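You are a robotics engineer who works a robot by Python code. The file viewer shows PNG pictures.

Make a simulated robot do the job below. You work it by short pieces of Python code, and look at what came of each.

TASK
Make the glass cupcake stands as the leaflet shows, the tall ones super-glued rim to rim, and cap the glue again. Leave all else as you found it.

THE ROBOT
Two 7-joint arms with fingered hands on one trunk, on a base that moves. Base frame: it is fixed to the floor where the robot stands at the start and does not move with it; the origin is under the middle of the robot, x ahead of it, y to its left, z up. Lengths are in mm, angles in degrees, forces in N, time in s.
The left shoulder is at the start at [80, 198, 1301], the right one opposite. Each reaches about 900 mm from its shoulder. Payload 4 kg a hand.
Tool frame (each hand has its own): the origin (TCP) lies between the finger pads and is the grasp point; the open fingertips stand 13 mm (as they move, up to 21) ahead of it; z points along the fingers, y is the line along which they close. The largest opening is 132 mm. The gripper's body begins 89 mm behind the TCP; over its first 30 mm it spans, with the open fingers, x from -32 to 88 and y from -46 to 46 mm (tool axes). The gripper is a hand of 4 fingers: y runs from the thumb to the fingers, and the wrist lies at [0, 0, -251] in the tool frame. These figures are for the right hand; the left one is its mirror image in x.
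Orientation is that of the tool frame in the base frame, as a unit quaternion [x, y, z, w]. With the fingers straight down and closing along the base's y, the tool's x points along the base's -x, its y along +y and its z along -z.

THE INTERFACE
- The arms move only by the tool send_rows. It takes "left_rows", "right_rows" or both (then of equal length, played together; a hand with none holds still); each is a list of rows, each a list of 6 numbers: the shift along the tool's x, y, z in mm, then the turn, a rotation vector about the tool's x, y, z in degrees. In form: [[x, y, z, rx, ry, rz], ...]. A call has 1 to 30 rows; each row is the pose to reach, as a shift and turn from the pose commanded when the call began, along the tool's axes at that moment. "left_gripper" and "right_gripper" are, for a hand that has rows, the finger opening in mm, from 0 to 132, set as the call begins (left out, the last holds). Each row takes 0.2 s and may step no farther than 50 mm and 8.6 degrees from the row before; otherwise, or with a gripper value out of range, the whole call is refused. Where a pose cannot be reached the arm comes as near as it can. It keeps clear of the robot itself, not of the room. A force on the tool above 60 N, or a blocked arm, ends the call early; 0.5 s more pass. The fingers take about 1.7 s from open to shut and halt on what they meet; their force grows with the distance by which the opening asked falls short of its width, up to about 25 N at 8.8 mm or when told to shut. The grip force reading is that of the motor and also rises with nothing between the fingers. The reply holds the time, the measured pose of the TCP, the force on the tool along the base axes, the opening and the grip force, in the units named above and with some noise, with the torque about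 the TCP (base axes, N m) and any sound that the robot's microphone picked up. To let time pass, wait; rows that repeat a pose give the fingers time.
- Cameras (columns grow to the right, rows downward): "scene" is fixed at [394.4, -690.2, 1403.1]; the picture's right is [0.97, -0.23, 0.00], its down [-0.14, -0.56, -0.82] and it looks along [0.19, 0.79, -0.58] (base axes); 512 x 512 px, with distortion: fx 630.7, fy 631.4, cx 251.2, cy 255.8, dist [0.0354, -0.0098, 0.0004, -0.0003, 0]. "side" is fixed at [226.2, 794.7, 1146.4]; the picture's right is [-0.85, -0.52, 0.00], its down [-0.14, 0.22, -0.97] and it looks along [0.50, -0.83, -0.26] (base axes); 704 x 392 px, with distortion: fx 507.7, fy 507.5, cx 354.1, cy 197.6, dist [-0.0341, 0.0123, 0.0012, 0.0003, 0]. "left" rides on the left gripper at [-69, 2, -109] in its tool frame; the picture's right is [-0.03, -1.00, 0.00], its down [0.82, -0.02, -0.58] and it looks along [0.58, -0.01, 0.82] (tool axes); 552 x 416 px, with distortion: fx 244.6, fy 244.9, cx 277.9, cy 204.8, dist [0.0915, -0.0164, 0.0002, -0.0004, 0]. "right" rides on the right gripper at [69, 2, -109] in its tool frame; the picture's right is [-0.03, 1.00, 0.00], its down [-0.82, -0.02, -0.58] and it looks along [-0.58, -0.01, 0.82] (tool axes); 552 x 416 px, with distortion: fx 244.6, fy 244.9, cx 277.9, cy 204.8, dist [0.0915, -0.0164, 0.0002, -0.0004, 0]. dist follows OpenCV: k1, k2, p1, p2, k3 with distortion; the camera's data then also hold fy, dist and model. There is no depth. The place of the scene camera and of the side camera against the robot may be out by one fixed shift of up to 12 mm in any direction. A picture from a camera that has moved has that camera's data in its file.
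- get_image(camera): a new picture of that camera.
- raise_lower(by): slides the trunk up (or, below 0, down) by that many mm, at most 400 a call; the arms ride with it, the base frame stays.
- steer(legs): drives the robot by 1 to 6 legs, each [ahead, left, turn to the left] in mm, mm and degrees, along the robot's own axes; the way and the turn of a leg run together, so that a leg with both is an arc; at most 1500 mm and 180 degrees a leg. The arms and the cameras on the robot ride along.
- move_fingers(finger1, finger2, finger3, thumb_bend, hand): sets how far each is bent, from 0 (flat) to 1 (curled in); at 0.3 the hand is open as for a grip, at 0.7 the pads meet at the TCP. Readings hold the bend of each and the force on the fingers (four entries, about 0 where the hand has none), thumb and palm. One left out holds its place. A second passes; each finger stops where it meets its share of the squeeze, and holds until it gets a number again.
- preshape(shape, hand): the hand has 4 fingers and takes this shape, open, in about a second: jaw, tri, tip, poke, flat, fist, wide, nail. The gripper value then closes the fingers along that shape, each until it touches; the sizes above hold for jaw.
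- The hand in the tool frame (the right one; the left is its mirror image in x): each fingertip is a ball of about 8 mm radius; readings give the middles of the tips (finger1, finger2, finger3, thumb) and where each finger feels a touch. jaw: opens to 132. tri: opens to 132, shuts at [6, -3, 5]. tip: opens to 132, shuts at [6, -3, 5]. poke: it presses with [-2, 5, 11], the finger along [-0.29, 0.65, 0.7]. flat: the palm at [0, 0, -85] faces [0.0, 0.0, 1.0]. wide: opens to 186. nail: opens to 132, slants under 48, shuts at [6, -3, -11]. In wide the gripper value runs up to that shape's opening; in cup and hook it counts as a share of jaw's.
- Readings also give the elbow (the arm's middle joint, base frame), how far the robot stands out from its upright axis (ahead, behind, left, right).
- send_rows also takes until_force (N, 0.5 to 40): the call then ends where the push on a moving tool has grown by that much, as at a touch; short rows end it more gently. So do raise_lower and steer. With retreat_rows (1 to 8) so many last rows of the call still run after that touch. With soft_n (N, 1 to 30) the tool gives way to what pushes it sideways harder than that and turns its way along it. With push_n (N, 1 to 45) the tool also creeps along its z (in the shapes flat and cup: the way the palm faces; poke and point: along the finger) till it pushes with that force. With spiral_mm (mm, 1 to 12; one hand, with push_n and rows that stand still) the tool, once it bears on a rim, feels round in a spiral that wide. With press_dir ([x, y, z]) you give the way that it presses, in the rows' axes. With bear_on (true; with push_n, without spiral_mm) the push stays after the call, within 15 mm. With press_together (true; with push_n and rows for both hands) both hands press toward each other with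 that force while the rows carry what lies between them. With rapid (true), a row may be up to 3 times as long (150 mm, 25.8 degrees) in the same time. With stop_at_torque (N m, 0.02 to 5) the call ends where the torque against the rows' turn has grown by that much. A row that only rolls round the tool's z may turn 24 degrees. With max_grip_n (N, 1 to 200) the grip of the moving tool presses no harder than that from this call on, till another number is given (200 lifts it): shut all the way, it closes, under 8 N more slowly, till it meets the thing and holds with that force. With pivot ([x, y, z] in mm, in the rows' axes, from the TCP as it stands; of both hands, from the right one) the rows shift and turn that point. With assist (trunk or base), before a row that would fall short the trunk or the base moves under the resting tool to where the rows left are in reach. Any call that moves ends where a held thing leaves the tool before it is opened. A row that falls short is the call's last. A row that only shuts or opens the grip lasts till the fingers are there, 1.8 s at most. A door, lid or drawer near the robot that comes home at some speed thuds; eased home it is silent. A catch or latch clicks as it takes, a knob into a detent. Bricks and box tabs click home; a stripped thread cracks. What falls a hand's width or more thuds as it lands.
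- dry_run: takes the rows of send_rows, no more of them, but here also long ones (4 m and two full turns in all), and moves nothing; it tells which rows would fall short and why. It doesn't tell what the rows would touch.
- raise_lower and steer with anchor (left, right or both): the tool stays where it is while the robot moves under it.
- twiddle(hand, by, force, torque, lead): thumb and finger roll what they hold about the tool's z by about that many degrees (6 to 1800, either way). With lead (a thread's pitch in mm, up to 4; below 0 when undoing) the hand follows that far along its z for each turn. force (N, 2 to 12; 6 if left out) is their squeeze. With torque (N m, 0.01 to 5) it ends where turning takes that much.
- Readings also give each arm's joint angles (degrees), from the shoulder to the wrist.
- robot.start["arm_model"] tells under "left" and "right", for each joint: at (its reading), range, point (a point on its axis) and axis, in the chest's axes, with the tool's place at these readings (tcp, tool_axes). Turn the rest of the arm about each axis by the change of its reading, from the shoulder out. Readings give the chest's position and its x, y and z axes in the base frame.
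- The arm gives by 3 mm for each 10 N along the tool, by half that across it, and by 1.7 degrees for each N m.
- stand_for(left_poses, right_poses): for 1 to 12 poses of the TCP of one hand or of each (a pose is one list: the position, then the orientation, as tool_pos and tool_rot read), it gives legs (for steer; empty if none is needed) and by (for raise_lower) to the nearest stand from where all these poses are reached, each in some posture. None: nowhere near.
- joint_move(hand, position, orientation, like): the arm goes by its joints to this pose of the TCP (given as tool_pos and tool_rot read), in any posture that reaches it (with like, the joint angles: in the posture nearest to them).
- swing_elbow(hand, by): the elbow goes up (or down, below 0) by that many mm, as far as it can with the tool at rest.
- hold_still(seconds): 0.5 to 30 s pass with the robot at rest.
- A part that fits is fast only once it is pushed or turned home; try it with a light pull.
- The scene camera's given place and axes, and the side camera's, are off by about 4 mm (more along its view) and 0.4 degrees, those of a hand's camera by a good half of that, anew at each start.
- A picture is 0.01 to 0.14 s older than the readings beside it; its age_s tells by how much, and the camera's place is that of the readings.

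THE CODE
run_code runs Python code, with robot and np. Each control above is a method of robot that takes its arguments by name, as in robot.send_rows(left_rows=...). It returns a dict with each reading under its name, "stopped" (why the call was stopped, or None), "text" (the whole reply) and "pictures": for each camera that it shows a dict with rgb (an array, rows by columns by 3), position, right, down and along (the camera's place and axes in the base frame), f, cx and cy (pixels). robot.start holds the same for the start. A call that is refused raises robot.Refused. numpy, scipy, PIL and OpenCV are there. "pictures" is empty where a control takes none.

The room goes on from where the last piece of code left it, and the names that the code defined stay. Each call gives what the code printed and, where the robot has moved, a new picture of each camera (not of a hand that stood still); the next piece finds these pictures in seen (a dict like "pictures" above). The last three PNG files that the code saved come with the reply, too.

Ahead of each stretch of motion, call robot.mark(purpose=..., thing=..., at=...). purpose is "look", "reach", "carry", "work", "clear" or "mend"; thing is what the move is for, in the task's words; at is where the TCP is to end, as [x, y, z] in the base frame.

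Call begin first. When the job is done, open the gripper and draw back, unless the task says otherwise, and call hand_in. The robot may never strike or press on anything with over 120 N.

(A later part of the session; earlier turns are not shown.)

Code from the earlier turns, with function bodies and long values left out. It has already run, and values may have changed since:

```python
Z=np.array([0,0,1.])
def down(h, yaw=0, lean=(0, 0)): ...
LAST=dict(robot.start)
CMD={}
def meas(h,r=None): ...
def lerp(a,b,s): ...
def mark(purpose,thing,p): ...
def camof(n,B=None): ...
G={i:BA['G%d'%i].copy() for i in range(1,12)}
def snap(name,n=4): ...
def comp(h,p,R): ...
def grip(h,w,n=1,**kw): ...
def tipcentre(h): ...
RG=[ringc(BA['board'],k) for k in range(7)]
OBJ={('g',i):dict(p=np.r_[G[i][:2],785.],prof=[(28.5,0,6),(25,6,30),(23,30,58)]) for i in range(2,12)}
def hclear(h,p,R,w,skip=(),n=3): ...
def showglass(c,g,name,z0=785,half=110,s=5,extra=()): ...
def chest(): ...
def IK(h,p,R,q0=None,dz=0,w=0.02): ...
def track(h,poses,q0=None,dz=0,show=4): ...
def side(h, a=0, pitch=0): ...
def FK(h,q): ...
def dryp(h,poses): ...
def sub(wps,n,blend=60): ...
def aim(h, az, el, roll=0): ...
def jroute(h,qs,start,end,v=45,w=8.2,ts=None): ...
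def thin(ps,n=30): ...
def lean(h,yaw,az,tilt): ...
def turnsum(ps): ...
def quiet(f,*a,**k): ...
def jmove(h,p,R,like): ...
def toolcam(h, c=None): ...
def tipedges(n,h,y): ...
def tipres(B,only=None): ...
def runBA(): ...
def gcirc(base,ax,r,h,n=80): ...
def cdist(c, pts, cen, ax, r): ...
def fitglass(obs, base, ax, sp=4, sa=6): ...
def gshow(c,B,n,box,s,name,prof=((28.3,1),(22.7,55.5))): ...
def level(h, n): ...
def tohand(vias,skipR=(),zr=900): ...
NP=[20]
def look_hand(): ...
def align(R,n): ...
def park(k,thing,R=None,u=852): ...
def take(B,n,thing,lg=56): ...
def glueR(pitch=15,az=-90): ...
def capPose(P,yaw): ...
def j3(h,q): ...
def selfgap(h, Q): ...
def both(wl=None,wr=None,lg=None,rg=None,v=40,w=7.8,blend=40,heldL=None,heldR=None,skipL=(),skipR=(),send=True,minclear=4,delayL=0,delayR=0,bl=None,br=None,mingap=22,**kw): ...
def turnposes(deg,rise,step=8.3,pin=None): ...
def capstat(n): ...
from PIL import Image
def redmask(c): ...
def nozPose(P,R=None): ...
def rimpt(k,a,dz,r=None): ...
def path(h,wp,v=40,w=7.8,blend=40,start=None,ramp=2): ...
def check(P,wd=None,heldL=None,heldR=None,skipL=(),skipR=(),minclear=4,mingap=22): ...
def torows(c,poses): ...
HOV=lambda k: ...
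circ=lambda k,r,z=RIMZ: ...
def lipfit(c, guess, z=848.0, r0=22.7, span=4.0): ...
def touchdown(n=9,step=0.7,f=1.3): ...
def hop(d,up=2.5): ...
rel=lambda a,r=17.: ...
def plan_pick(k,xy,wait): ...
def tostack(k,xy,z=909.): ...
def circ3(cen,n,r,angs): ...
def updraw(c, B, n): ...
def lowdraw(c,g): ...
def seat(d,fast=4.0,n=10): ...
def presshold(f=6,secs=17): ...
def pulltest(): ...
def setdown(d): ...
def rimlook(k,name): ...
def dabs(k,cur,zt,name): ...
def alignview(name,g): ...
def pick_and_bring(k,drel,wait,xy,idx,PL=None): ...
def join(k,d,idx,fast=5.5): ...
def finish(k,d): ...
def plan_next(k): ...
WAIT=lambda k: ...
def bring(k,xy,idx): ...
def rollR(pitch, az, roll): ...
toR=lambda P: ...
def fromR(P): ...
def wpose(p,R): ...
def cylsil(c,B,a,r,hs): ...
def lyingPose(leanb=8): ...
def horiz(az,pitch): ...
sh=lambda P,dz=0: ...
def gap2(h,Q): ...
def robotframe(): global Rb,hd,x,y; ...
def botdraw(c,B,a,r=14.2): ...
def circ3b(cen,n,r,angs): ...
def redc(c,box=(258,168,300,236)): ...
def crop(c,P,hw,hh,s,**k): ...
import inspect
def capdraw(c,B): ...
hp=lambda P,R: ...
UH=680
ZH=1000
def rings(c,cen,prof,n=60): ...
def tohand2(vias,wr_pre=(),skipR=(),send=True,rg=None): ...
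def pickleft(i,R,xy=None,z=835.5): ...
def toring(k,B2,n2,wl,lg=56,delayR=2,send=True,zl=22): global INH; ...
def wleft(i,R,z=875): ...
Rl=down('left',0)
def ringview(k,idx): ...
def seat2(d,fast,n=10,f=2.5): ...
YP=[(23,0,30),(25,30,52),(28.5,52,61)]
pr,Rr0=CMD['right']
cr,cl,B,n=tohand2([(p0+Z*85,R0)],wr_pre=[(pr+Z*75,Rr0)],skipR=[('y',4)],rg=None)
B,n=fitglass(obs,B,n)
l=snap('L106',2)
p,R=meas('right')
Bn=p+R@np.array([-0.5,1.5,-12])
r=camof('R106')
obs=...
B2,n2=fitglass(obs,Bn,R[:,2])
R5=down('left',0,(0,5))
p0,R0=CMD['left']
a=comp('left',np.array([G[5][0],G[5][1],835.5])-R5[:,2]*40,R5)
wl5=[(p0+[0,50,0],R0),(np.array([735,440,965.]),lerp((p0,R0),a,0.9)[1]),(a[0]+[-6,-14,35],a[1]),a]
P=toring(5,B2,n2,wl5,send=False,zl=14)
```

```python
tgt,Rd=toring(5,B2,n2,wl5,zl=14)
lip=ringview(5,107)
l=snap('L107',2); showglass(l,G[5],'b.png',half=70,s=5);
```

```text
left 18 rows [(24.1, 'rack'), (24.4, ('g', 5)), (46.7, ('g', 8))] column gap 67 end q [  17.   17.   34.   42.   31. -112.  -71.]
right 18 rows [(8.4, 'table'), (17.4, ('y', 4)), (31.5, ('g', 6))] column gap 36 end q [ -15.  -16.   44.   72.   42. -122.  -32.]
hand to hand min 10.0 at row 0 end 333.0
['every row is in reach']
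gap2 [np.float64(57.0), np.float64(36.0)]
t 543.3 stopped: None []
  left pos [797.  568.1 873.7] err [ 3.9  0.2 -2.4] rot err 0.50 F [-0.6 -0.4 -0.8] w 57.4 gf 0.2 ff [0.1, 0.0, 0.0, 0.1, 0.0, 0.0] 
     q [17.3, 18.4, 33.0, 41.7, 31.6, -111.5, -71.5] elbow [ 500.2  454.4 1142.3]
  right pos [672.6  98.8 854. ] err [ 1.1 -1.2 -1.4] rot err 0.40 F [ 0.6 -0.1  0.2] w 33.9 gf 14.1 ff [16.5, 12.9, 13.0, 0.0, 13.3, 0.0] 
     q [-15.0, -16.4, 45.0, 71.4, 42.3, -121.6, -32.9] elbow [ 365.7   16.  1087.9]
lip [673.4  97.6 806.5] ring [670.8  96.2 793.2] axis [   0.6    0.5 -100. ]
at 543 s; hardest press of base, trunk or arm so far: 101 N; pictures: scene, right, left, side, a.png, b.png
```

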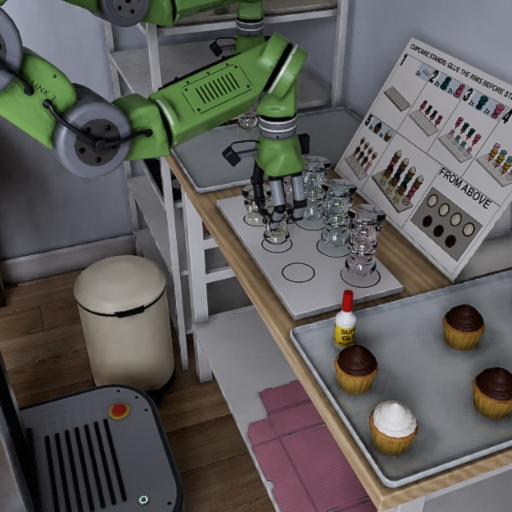

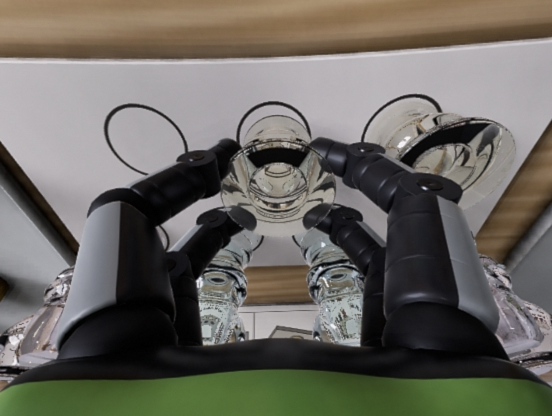

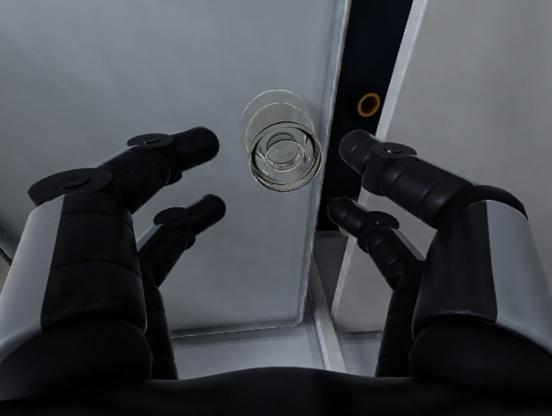

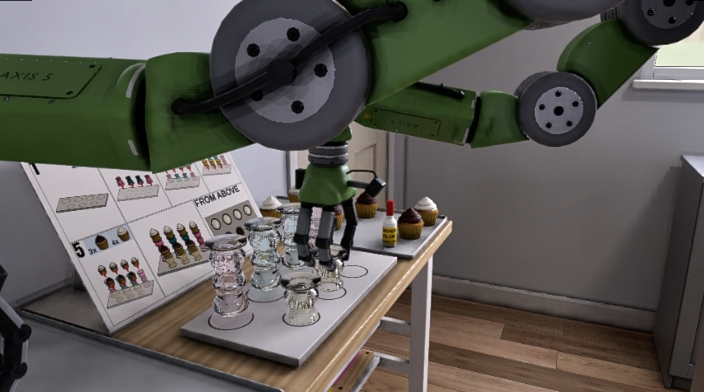

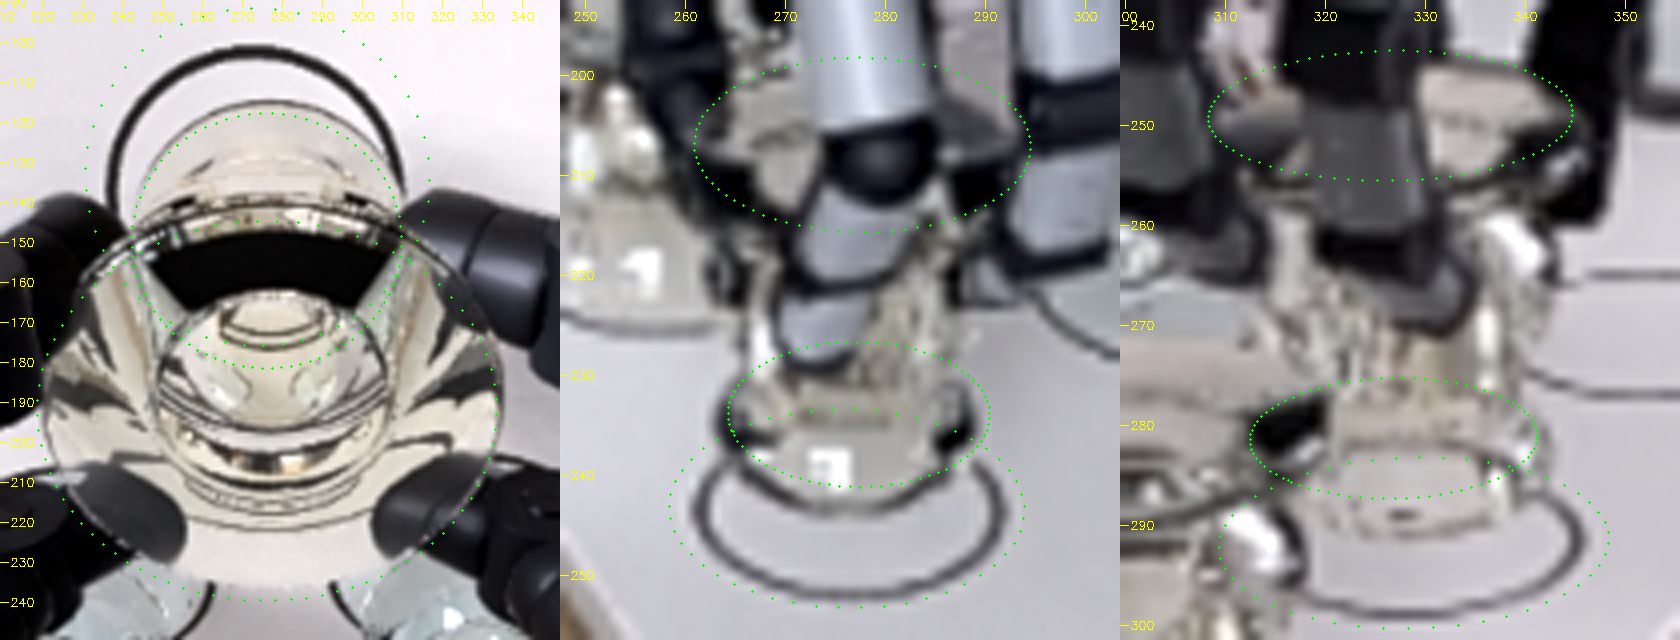

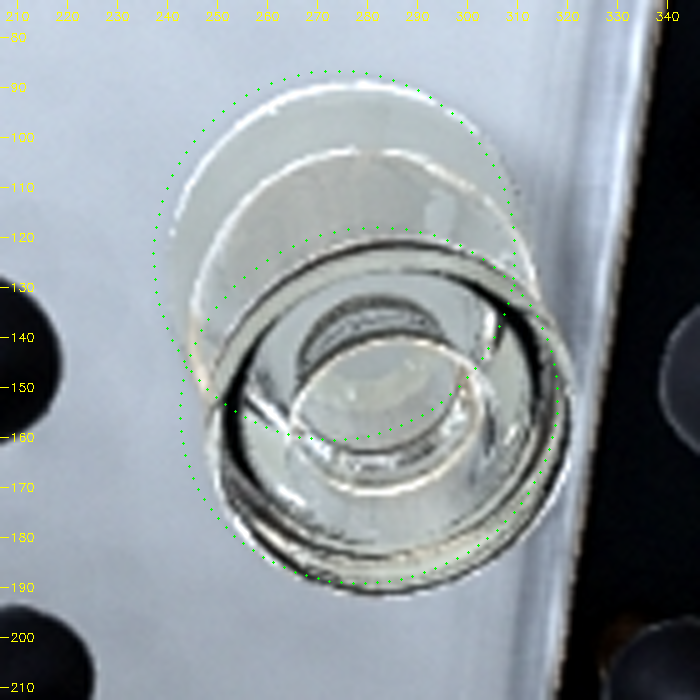

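```python
seat2((-1.6,-1.4),9.5)
lip=ringview(5,108)
```

```text
t 545.2 stopped: stopped in row 7 (right hand): the force on the tool changed by as much as was asked; the commanded pose now lies on the row's line, as far along as the tool got []
  right pos [671.2  97.4 842.7] err [0. 0. 0.] rot err 0.00 F [-0.9  0.1  0.1] w 34.0 gf 10.1 ff [13.8, 10.2, 10.0, 0.0, 10.9, 0.0] 
     q [-14.8, -16.0, 43.4, 71.0, 40.9, -119.1, -34.6] elbow [ 365.5   10.  1090.5]
lip [671.8  96.2 795.2] ring [670.8  96.2 793.2] axis [   0.2    0.3 -100. ]
at 545 s; hardest press of base, trunk or arm so far: 101 N; pictures: scene, right, side, a.png
```

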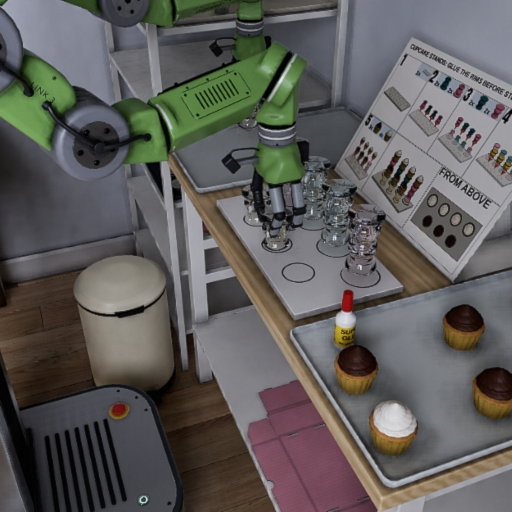

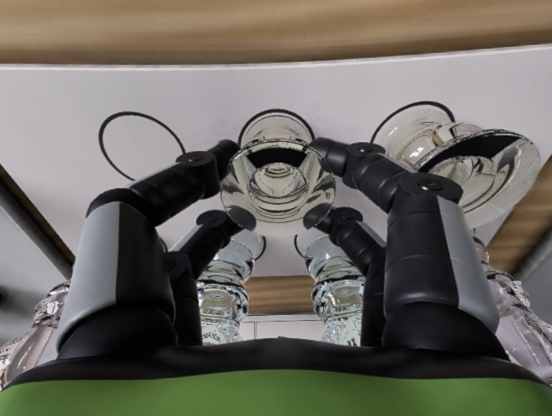

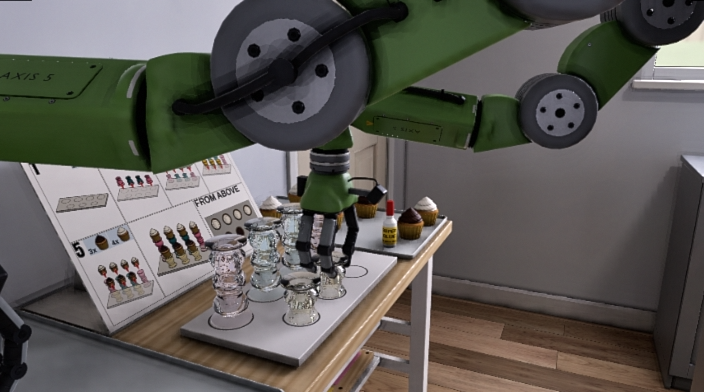

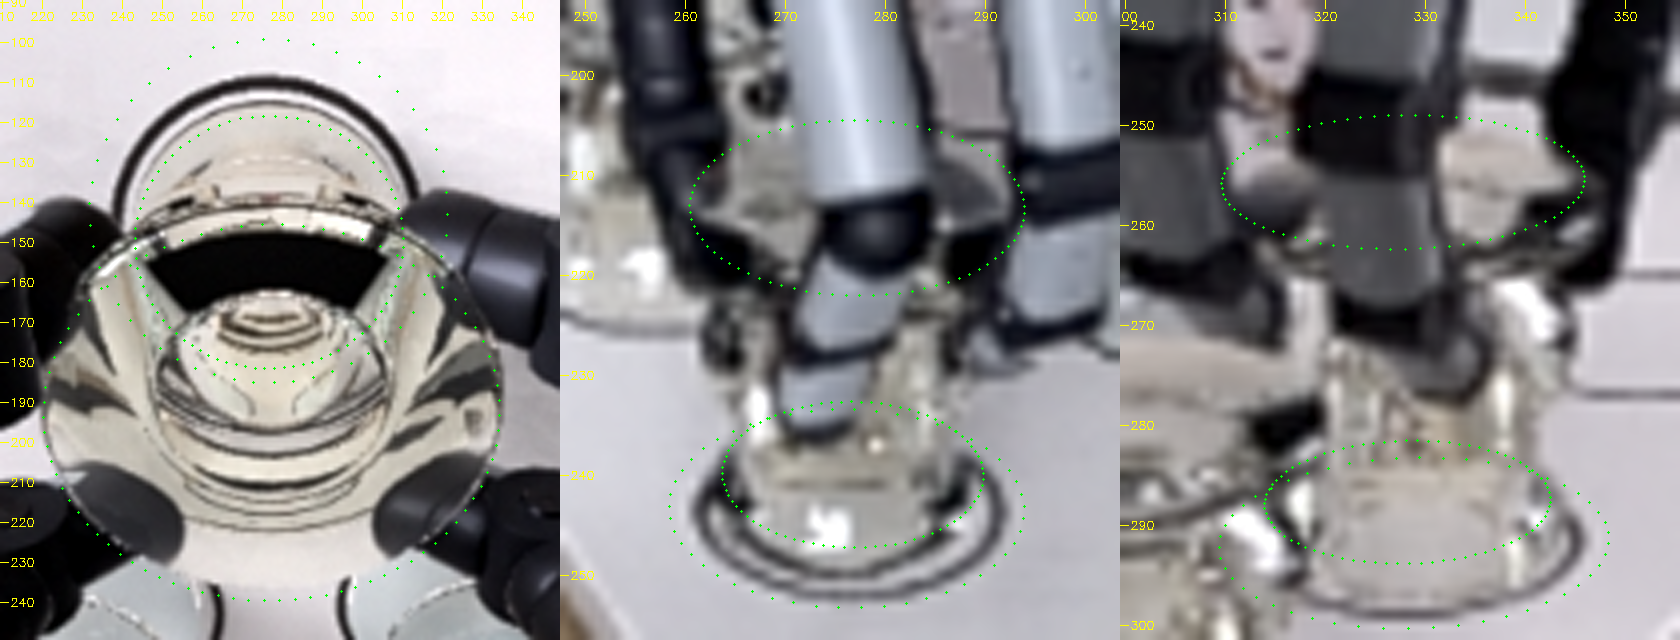

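```python
mark('clear','yellow glass',(671,96,915))
grip('right',64)
OBJ[('y',5)]=dict(p=np.r_[RG[5][:2],793.5],prof=YP)
mark('reach','yellow glass',(797.7,576.3,835.5))
pickleft(5,R5,xy=(797.7,576.0))
mark('carry','yellow glass',(UH,225,ZH))
p0,R0=CMD['left']; pr,Rr0=CMD['right']
NP[0]=108
vias=[(p0+[-4,-10,55],R0),(np.array([735,440,965.]),lerp((p0,side('left')),(p0,R0),0.9)[1])]
cr,cl,B,n=tohand2(vias,wr_pre=[(pr+Z*75,Rr0)],skipR=[('y',5)],rg=None)
```

```text
t 546.6 stopped: None []
  right pos [671.   97.6 842.3] err [-0.2  0.1 -0.4] rot err 0.11 F [-0.6 -0.2  0.3] w 65.1 gf 0.0 ff [0.1, 0.0, 0.1, 0.0, 0.1, 0.0] 
     q [-14.8, -16.0, 43.3, 71.0, 40.8, -119.0, -34.7] elbow [ 365.5   10.  1090.5]
   tips [[17.5, 40.7, 5.3], [-18.0, 40.6, 4.5], [-18.0, -40.4, 5.0], [19.3, -40.8, 5.1]]
5 rows; clearance [(24.0, 'rack'), (35.4, 'table'), (220.9, 'leaflet')] | every row is in reach
t 550.3 stopped: None []
  left pos [796.2 575.6 834.9] err [ 2.6 -0.2 -3.4] rot err 0.52 F [-0.9 -0.3  0.5] w 25.1 gf 10.4 ff [9.5, 10.0, 8.1, 0.0, 6.2, 0.0] 
     q [18.2, 22.8, 25.7, 38.1, 27.3, -102.3, -76.3] elbow [ 508.8  462.2 1139.7]
   tips [[-18.0, 16.9, 4.0], [18.6, 18.2, 4.7], [18.8, -18.1, 4.7], [-18.8, -17.8, 4.3]]
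[ 0.5 -0.4 25.7] [[-14.4, 15.4, 10.2], [14.5, 15.6, 9.3], [14.3, -15.5, 9.0], [-15.5, -17.3, -2.4]]
left 19 rows [(27.1, 'rack'), (52.9, ('g', 8)), (81.1, ('g', 6))] column gap 63 end q [  13.  -16.   62.   27.  131. -128.  -62.]
right 19 rows [(7.8, ('y', 4)), (31.0, ('g', 7)), (32.8, ('g', 6))] column gap 42 end q [  17.  -10.   47.   41.  136. -135.  -53.]
hand to hand min 29.0 at row 18 end 29.0
['every row is in reach']
gap2 [np.float64(54.0), np.float64(41.0)]
Traceback (most recent call last):
  File "code191", line 10, in <module>
    cr,cl,B,n=tohand2(vias,wr_pre=[(pr+Z*75,Rr0)],skipR=[('y',5)],rg=None)
              ~~~~~~~^^^^^^^^^^^^^^^^^^^^^^^^^^^^^^^^^^^^^^^^^^^^^^^^^^^^^
  File "code176", line 19, in tohand2
    assert ok and dm>3
           ^^^^^^^^^^^
AssertionError
at 550 s; hardest press of base, trunk or arm so far: 101 N; pictures: scene, right, left, side
```

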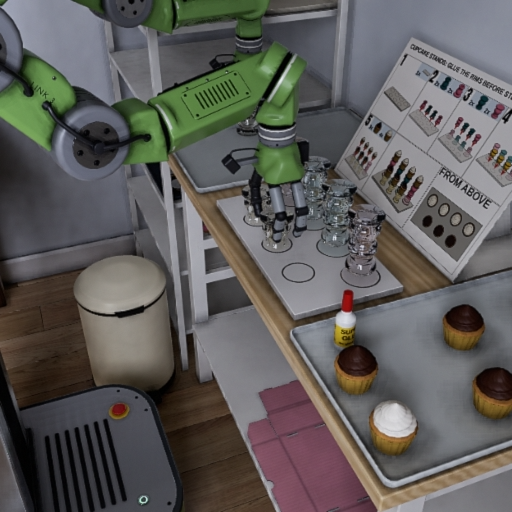

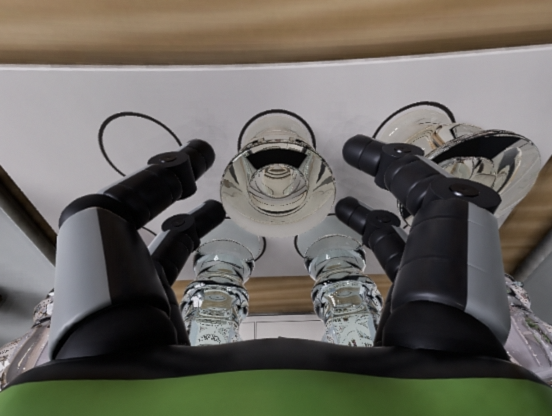

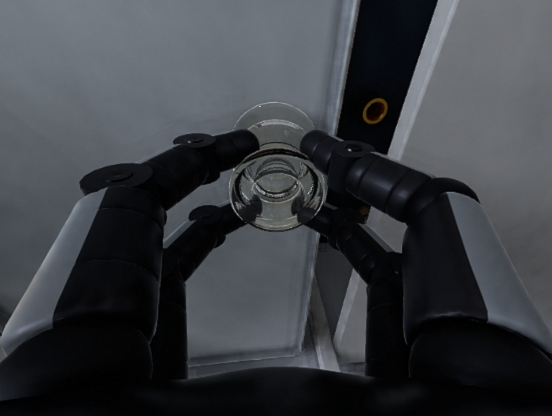

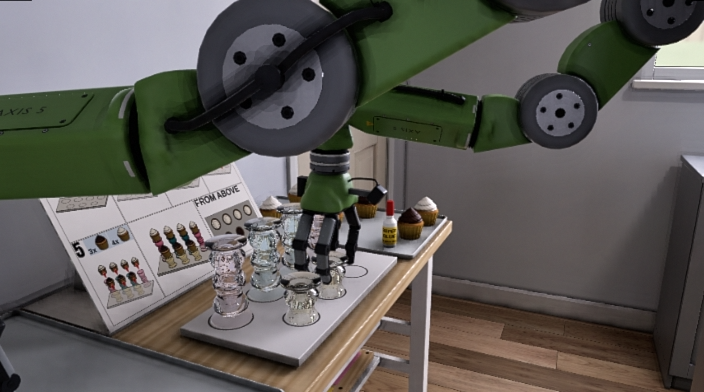

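```python
src=inspect.getsource(tohand2).replace("wd={'right':72},","")
exec(src)
cr,cl,B,n=tohand2(vias,wr_pre=[(pr+Z*75,Rr0)],skipR=[('y',5)],rg=None)
```

```text
left 19 rows [(27.1, 'rack'), (52.9, ('g', 8)), (81.1, ('g', 6))] column gap 63 end q [  13.  -16.   62.   27.  131. -128.  -62.]
right 19 rows [(9.9, ('y', 4)), (31.9, ('g', 7)), (32.6, ('g', 6))] column gap 42 end q [  17.  -10.   47.   41.  136. -135.  -53.]
hand to hand min 27.0 at row 18 end 27.0
['every row is in reach']
gap2 [np.float64(54.0), np.float64(41.0)]
t 555.1 stopped: None []
  left pos [ 682.9  226.6 1004.1] err [5.5 1.4 0.7] rot err 0.27 F [-0.5 -0.1 -2.1] w 23.6 gf 14.0 ff [14.8, 14.6, 15.0, 0.0, 8.0, 0.0] 
     q [12.7, -14.9, 61.8, 26.5, 131.8, -128.1, -61.0] elbow [ 405.5  413.8 1127.7]
  right pos [ 677.9  137.2 1001.2] err [-2.3 -0.8  0.8] rot err 0.37 F [-0.1 -0.2 -0.1] w 64.6 gf 0.2 ff [0.0, 0.0, 0.0, 0.1, 0.0, 0.1] 
     q [16.9, -11.6, 49.1, 40.2, 136.5, -134.9, -52.8] elbow [ 394.8  -29.2 1103.3]
[ 1.6 -0.5 25. ] [[-18.1, 14.3, 4.4], [18.6, 18.2, 4.7], [18.8, -18.1, 4.7], [-19.6, -14.4, 2.3]]
[ 683.7  176.6 1003.8]
at 555 s; hardest press of base, trunk or arm so far: 101 N; pictures: scene, right, left, side, a.png
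```

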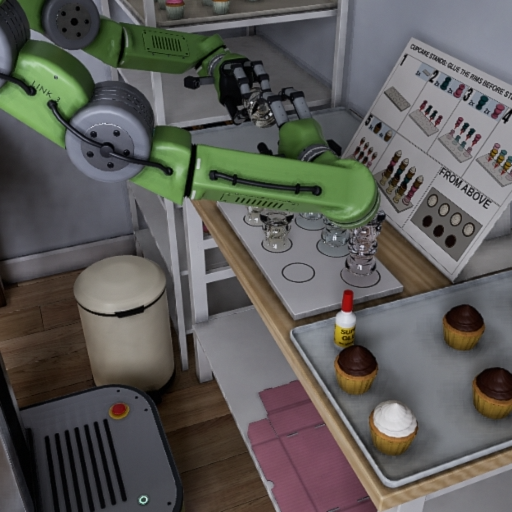

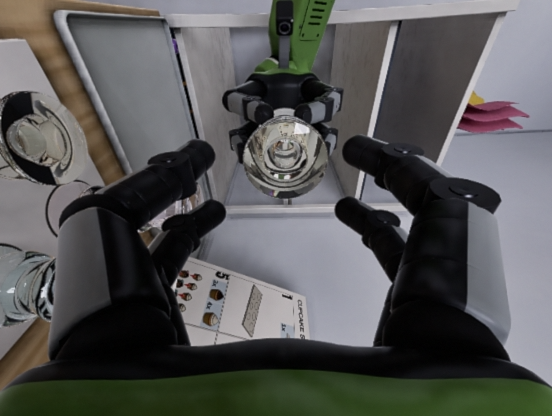

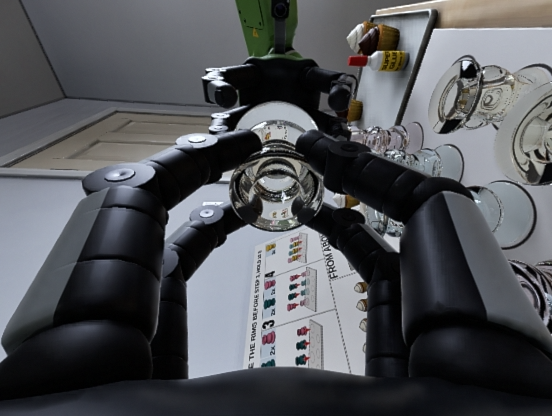

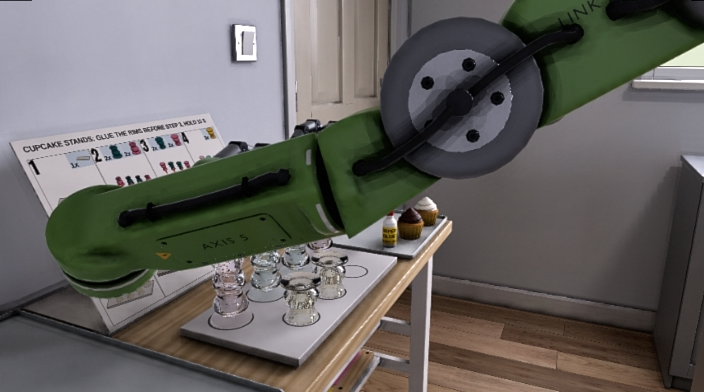

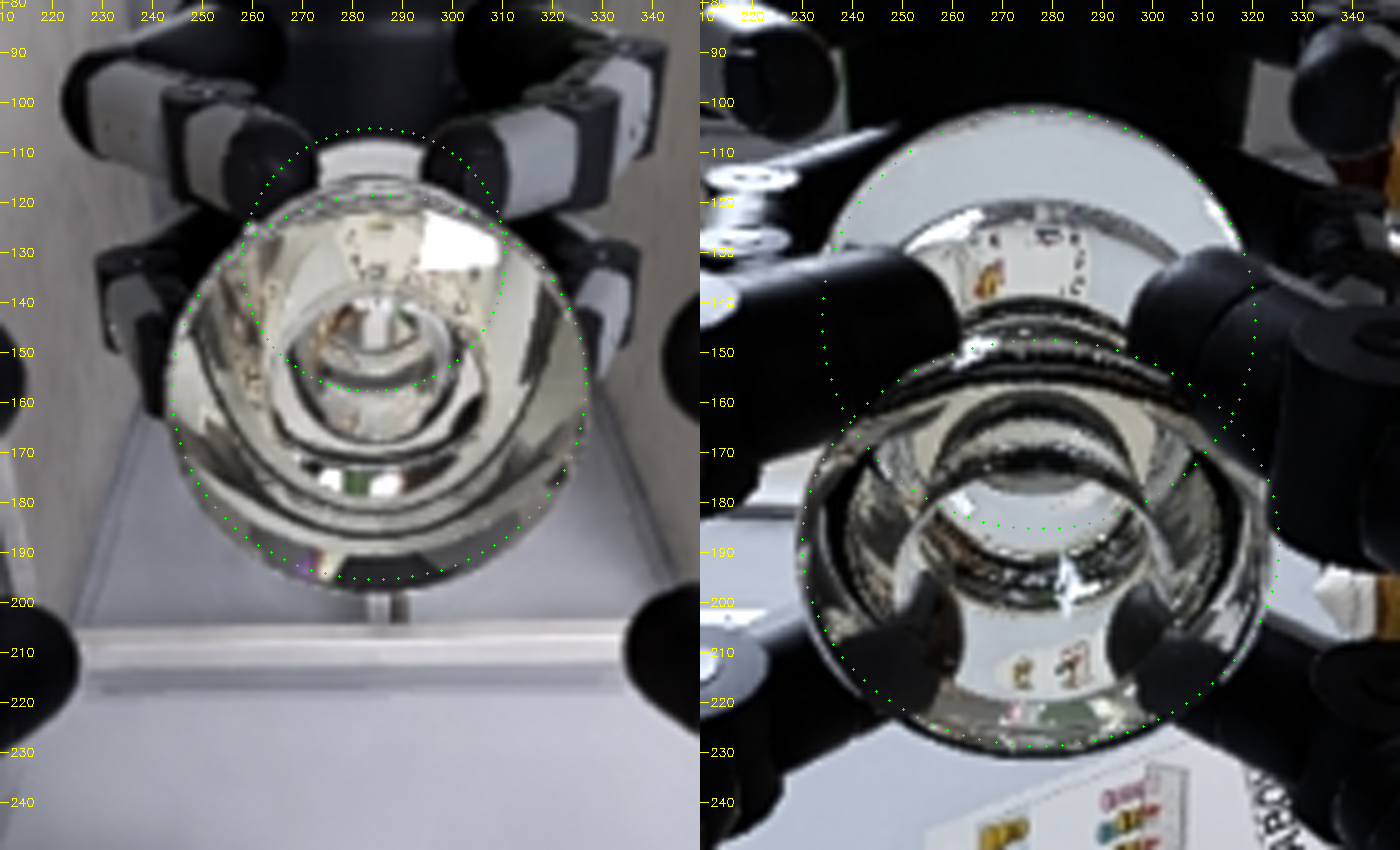

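```python
take(B+[0.3,0,0],n,'yellow glass')
r=snap('R110',2); l=snap('L110',2)
p,R=meas('right'); tc=tipcentre('right')
Bn=p+R@np.array([-0.5,0.5,-12]); 
Image.fromarray(np.hstack([gshow(r,Bn,R[:,2],(200,90,360,270),5,None),gshow(l,Bn,R[:,2],(200,80,360,260),5,None)])).save('a.png')
```

```text
5 rows; clearance [(32.3, ('g', 6)), (34.4, ('g', 1)), (47.7, ('g', 7))] | every row is in reach
t 558.7 stopped: None []
  right pos [ 686.2  184.8 1002.8] err [-0.1 -0.5 -0.2] rot err 0.23 F [1.7 1.6 0.4] w 33.5 gf 9.5 ff [6.1, 5.6, 5.9, 0.0, 5.6, 0.1] 
     q [9.6, -11.9, 47.7, 42.6, 131.5, -123.5, -58.6] elbow [ 396.6  -21.4 1099.6]
   tips [[18.3, 23.7, 5.1], [-18.0, 19.0, 4.8], [-17.5, -18.8, 4.9], [19.1, -27.1, 5.4]]
[[16.8, 24.1, -0.4], [-15.6, 19.8, 1.8], [-15.1, -19.8, 4.3], [17.2, -24.9, -4.5]] [ 4.4 -1.1 29.1]
t 559.9 stopped: None []
  left pos [ 683.   226.9 1004.4] err [5.6 1.7 1. ] rot err 0.20 F [-0.3  0.5  0.1] w 56.3 gf 0.0 ff [0.1, 0.0, 0.1, 0.0, 0.0, 0.1] 
     q [12.7, -14.9, 61.8, 26.5, 131.9, -128.1, -61.0] elbow [ 405.5  413.8 1127.7]
   tips [[-18.3, 35.9, 5.6], [17.7, 36.8, 4.8], [17.8, -35.8, 5.0], [-17.3, -35.8, 4.8]]
t 559.9 stopped: None []
  right pos [ 686.4  184.9 1003.7] err [ 0.1 -0.4  0.7] rot err 0.23 F [-0.6 -0.4 -0.5] w 33.7 gf 9.8 ff [11.5, 8.6, 12.9, 0.0, 9.0, 0.0] 
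     q [9.7, -11.8, 47.7, 42.5, 131.5, -123.6, -58.6] elbow [ 396.6  -21.4 1099.6]
[[18.5, 23.1, 4.1], [-18.1, 17.6, 3.9], [-17.5, -17.9, 4.6], [19.4, -26.3, 4.7]] [[17.6, 23.1, 1.7], [-14.3, 19.0, 0.5], [-14.7, -18.2, 3.6], [17.4, -25.4, -6.0]] [ 4.6 -1.2 28.6]
at 560 s; hardest press of base, trunk or arm so far: 101 N; pictures: scene, right, left, side, a.png
```

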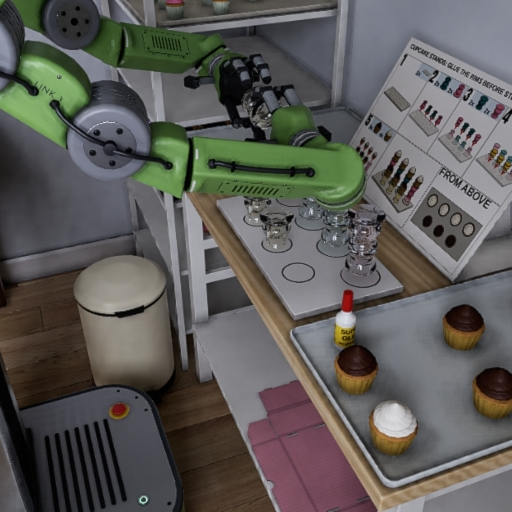

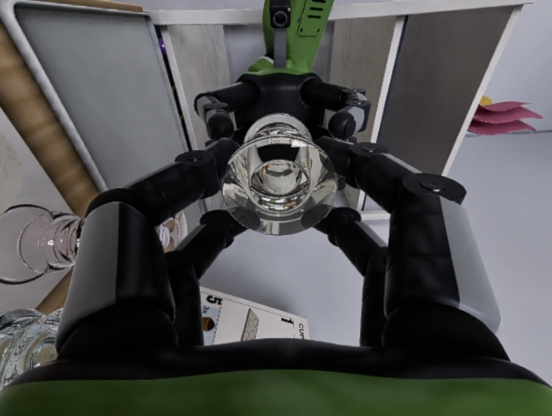

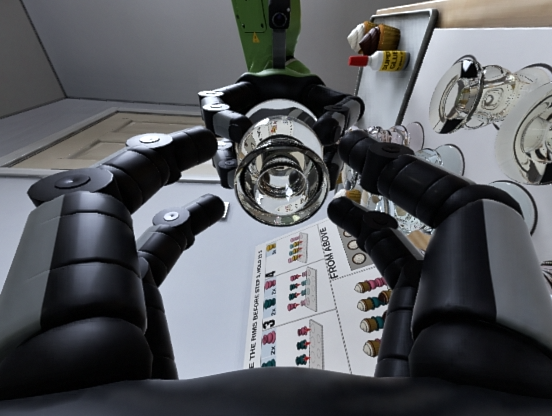

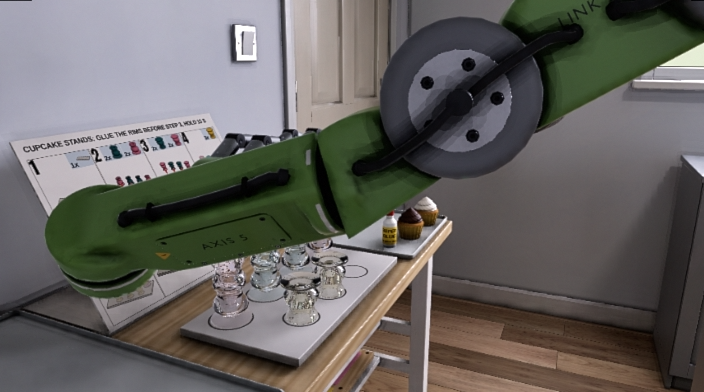

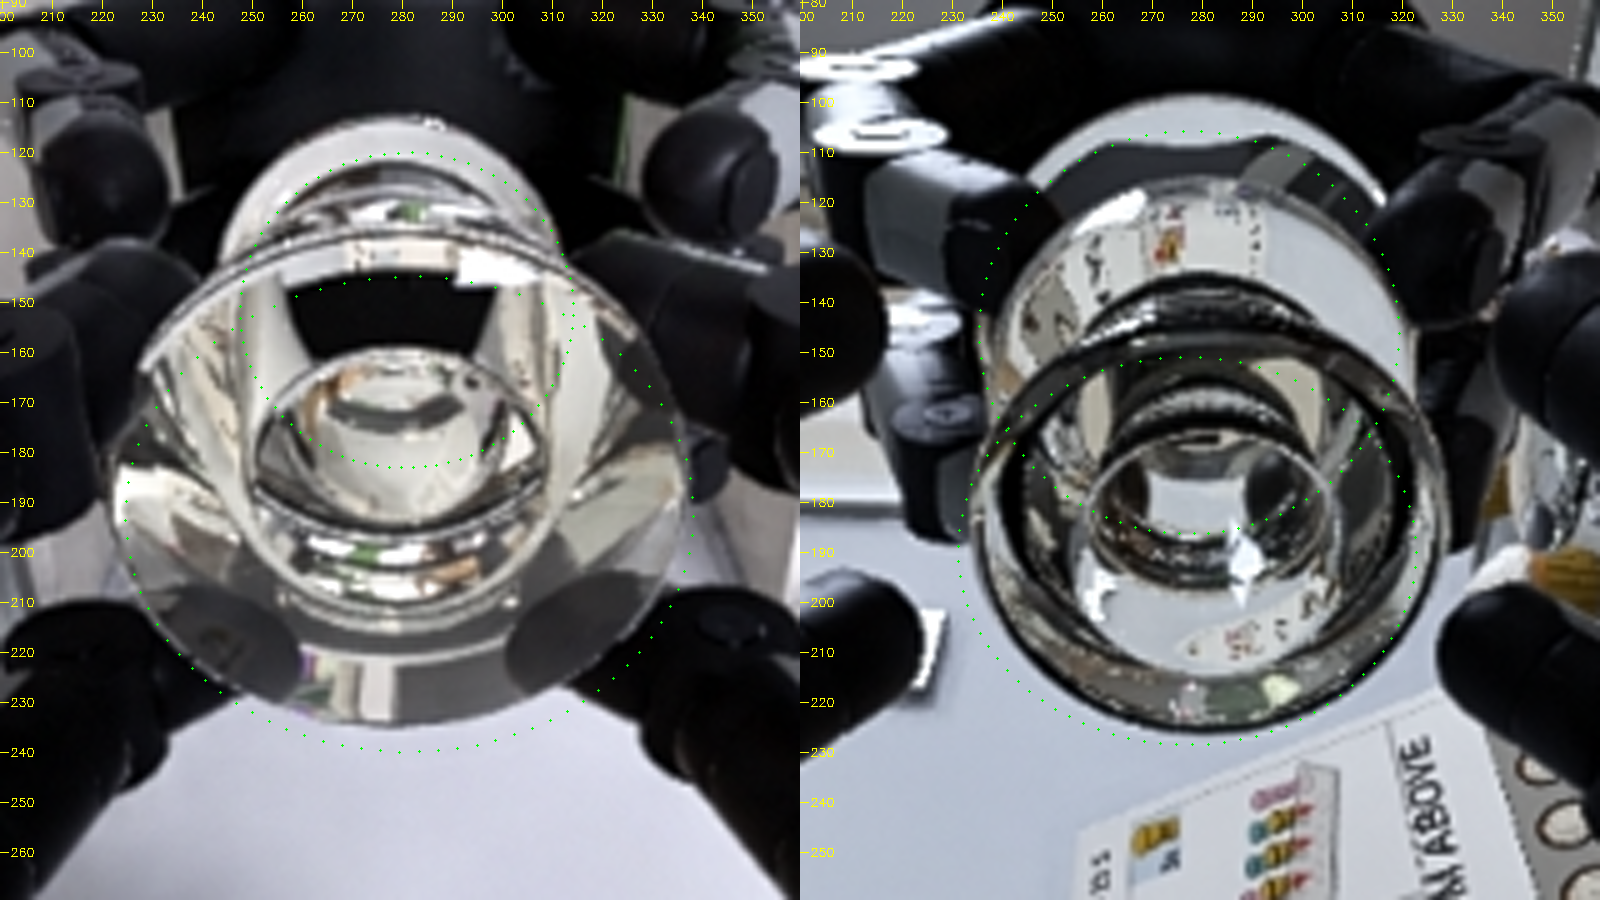

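```python
r=camof('R110')
obs=[(r,28.3,1,[(221.3,191),(337.3,188),(279,235),(238,222),(320,219.5)]),(r,22.7,55.5,[(278,113),(247,130),(308,130)])]
B2,n2=fitglass(obs,Bn,R[:,2]); print(R.T@(B2-p),R.T@n2*100)
Image.fromarray(np.hstack([gshow(r,B2,n2,(200,90,360,270),4,None),gshow(l,B2,n2,(200,80,360,260),4,None)])).save('a.png')
print({k:v for k,v in LAST.items() if not k.startswith(('left','right')) and k!='text'})
c0,A0=chest(); print(c0,A0)
def reachmap(dz,z,az=0):
    sh=c0+A0@np.array([79,-197,0]); out=[]; q=np.array([0,-5,40,65,40,-120,-40.])
    for rr in range(240,680,20):
        P=np.r_[sh[:2]+rr*np.array([np.cos(np.radians(az)),np.sin(np.radians(az))]),z]
        q2,e,an=IK('right',P,down('right',az),q,dz)
        if e<1 and an<0.5: out.append((rr,int(gap2('right',[q2])[0]),int(q2[3]),int(q2[5]))); q=q2
    return out
for dz in (0,-40,-80):
    for z in (808,900,960):
        o=reachmap(dz,z,-20); print(dz,z,o[0],o[-1],'gap ok from',[x[0] for x in o if x[1]>=25][:1])
```

```text
15,  93,  73],
        [117,  94,  75],
        [119,  97,  78],
        ...,
        [134, 105,  80],
        [128,  99,  74],
        [121,  93,  69]],

       [[118,  95,  75],
        [118,  95,  75],
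        [118,  96,  76],
        ...,
        [134, 104,  80],
        [124,  95,  72],
        [118,  89,  66]],

       ...,

       [[130, 163, 105],
        [126, 160, 101],
        [124, 159,  99],
        ...,
        [ 43,  60,  26],
        [ 42,  58,  26],
        [ 38,  54,  23]],

       [[129, 162, 103],
        [127, 161, 101],
        [124, 158,  99],
        ...,
        [ 45,  62,  28],
        [ 42,  59,  26],
        [ 39,  56,  24]],

       [[127, 161, 101],
        [126, 160, 101],
        [125, 158, 100],
        ...,
        [ 46,  62,  29],
        [ 44,  60,  27],
        [ 41,  58,  25]]], shape=(416, 552, 3), dtype=uint8)}, 'left': {'position': array([ 367.4,  114.6, 1057.5]), 'right': array([ 0., -1., -0.]), 'down': array([-0.8, -0. ,  0.6]), 'along': array([-0.6, -0. , -0.8]), 'f': 244.6, 'cx': 277.9, 'cy': 204.8, 'fy': 244.9, 'dist': array([ 0.1, -0. ,  0. , -0. ,  0. ]), 'model': 'radial', 'age_s': 0.033, 'rgb': array([[[167, 166, 160],
        [166, 166, 159],
        [166, 166, 159],
        ...,
        [136, 114,  99],
        [132, 110,  94],
        [131, 109,  93]],

       [[167, 166, 159],
        [166, 165, 159],
        [166, 166, 159],
        ...,
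        [133, 111,  96],
        [131, 109,  93],
        [135, 112,  97]],

       [[165, 164, 157],
        [166, 165, 158],
        [165, 166, 158],
        ...,
        [131, 110,  94],
        [134, 112,  96],
        [139, 117, 101]],

       ...,

       [[  9,  10,   7],
        [ 11,  10,   9],
        [ 10,   9,   8],
        ...,
        [ 11,   8,   8],
        [ 11,   9,   8],
        [ 10,   9,   8]],

       [[ 13,  12,  11],
        [ 13,  12,  11],
        [ 13,  11,  10],
        ...,
        [ 12,   9,   8],
        [ 12,   9,   8],
        [ 11,  10,   8]],

       [[ 16,  14,  14],
        [ 17,  15,  15],
        [ 15,  14,  13],
        ...,
        [ 12,   9,   8],
        [ 12,   8,   7],
        [ 12,   9,   8]]], shape=(416, 552, 3), dtype=uint8)}, 'side': {'position': array([ 226.2,  794.7, 1146.4]), 'right': array([-0.9, -0.5,  0. ]), 'down': array([-0.1,  0.2, -1. ]), 'along': array([ 0.5, -0.8, -0.3]), 'f': 507.7, 'cx': 354.1, 'cy': 197.6, 'fy': 507.5, 'dist': array([-0.,  0.,  0.,  0.,  0.]), 'model': 'radial', 'age_s': 0.065, 'rgb': array([[[ 49,  48,  58],
        [ 49,  47,  57],
        [ 52,  50,  59],
        ...,
        [ 73,  67,  58],
        [ 72,  65,  57],
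        [ 72,  66,  57]],

       [[177, 177, 190],
        [177, 176, 189],
        [177, 176, 188],
        ...,
        [237, 227, 215],
        [237, 228, 216],
        [235, 226, 214]],

       [[175, 175, 191],
        [176, 176, 191],
        [177, 176, 191],
        ...,
        [239, 228, 214],
        [239, 229, 215],
        [238, 227, 213]],

       ...,

       [[ 83,  89,  96],
        [107, 111, 120],
        [112, 116, 124],
        ...,
        [ 27,  24,  21],
        [ 26,  23,  22],
        [ 26,  23,  21]],

       [[114, 121, 127],
        [119, 125, 132],
        [109, 114, 121],
        ...,
        [ 26,  23,  21],
        [ 29,  26,  24],
        [ 28,  25,  23]],

       [[114, 123, 128],
        [118, 126, 132],
        [112, 119, 126],
        ...,
        [ 25,  23,  20],
        [ 24,  22,  19],
        [ 27,  24,  23]]], shape=(392, 704, 3), dtype=uint8)}}, 'arm_model': {'left': {'at': [-21.35, -66.46, 89.19, 94.31, 109.4, 160.02, -139.25], 'range': [[-107.0, 107.0], [-66.0, 124.0], [-26.0, 95.0], [2.0, 147.0], [-164.0, 164.0], [-164.0, 164.0], [-172.0, 172.0]], 'point': [[78.6, 197.9, 100.2], [78.7, 197.9, 0.2], [-64.7, 253.9, -67.1], [26.9, 218.2, -207.9], [123.1, 180.6, -195.5], [295.2, 113.3, -101.0], [295.2, 113.3, -171.0]], 'axis': [[-0.001, 0.0003, 1.0], [-0.364, -0.9314, -0.0001], [-0.364, -0.9314, -0.0001], [-0.364, -0.9314, -0.0001], [-0.8291, 0.3241, -0.4556], [-0.6566, 0.5654, 0.4993], [-0.0011, 0.0004, 1.0]], 'slides': [False, False, False, False, False, False, False], 'tcp': [295.4, 113.2, -352.4], 'tool_axes': [[-1.0, 0.0, -0.0011], [0.0, 1.0, -0.0004], [0.0011, -0.0004, -1.0]]}, 'right': {'at': [16.86, -21.62, 66.3, 73.37, 105.83, 163.87, -1.03], 'range': [[-107.0, 107.0], [-66.0, 124.0], [-26.0, 95.0], [2.0, 147.0], [-164.0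, 164.0], [-164.0, 164.0], [-172.0, 172.0]], 'point': [[78.6, -197.1, 100.3], [78.7, -197.1, 0.3], [19.6, -179.3, -155.9], [157.3, -221.0, -249.8], [255.9, -250.9, -235.6], [431.1, -303.9, -137.8], [431.1, -303.9, -207.8]], 'axis': [[0.001, -0.0003, -1.0], [-0.29, -0.957, 0.0], [-0.29, -0.957, 0.0], [-0.29, -0.957, 0.0], [0.8441, -0.2558, 0.4713], [0.8664, -0.0158, -0.4991], [0.0013, -0.0003, -1.0]], 'slides': [False, False, False, False, False, False, False], 'tcp': [431.4, -304.0, -389.2], 'tool_axes': [[-1.0, 0.0001, -0.0013], [0.0001, 1.0, -0.0003], [0.0013, -0.0003, -1.0]]}}, 'stopped in row 6 (left hand)': "the force on the tool changed by as much as was asked; the commanded pose now lies on the row's line, as far along as the tool got", 'stopped in row 7 (left hand)': "the force on the tool changed by as much as was asked; the commanded pose now lies on the row's line, as far along as the tool got", 'stopped in row 9 (right hand)': "the force on the tool changed by as much as was asked; the commanded pose now lies on the row's line, as far along as the tool got", 'stopped in row 8 (right hand)': "the force on the tool changed by as much as was asked; the commanded pose now lies on the row's line, as far along as the tool got", 'the right upper arm leant on something, up to 107 N': '', 'hardest press of base, trunk or arm so far': '101 N', 'stops so far': 2, 'stopped in row 10 (left hand)': 'the arm was blocked; the commanded pose is now the measured one', 'heard': 'snap', 'stopped in row 4 (left hand)': "the force on the tool changed by as much as was asked; the commanded pose now lies on the row's line, as far along as the tool got", 'stopped in row 7 (right hand)': "the force on the tool changed by as much as was asked; the commanded pose now lies on the row's line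, as far along as the tool got", 'stopped in row 6 (right hand)': "the force on the tool changed by as much as was asked; the commanded pose now lies on the row's line, as far along as the tool got", 'stopped in row 5 (left hand)': "the force on the tool changed by as much as was asked; the commanded pose now lies on the row's line, as far along as the tool got", 'stopped in row 8 (left hand)': "the force on the tool changed by as much as was asked; the commanded pose now lies on the row's line, as far along as the tool got", 'stopped in leg 1': 'the held thing left the tool; the commanded pose is now the measured one', 'stopped in row 12 (right hand)': "the force on the tool changed by as much as was asked; the commanded pose now lies on the row's line, as far along as the tool got", 'stopped in row 2 (right hand)': 'the arm was blocked (hand on something outside); the commanded pose is now the measured one', 'stopped in row 14 (right hand)': "the force on the tool changed by as much as was asked; the commanded pose now lies on the row's line, as far along as the tool got"}
[ 226.8  194.  1377.8] [[ 1. -0.  0.]
 [ 0.  1.  0.]
 [-0.  0.  1.]]
0 808 (240, 0, 93, -114) (560, 229, 22, -84) gap ok from [300]
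0 900 (240, -13, 99, -136) (600, 238, 23, -98) gap ok from [340]
0 960 (240, -26, 96, -146) (620, 246, 21, -104) gap ok from [360]
-40 808 (240, -5, 97, -123) (580, 234, 23, -90) gap ok from [320]
-40 900 (240, -22, 97, -143) (620, 257, 18, -96) gap ok from [360]
-40 960 (240, -32, 92, -151) (620, 240, 22, -114) gap ok from [380]
-80 808 (240, -11, 99, -133) (600, 246, 20, -92) gap ok from [340]
-80 900 (240, -29, 94, -149) (620, 242, 22, -110) gap ok from [380]
-80 960 (260, -31, 85, -163) (640, 260, 19, -111) gap ok from [380]
at 560 s; hardest press of base, trunk or arm so far: 101 N; pictures: a.png
```

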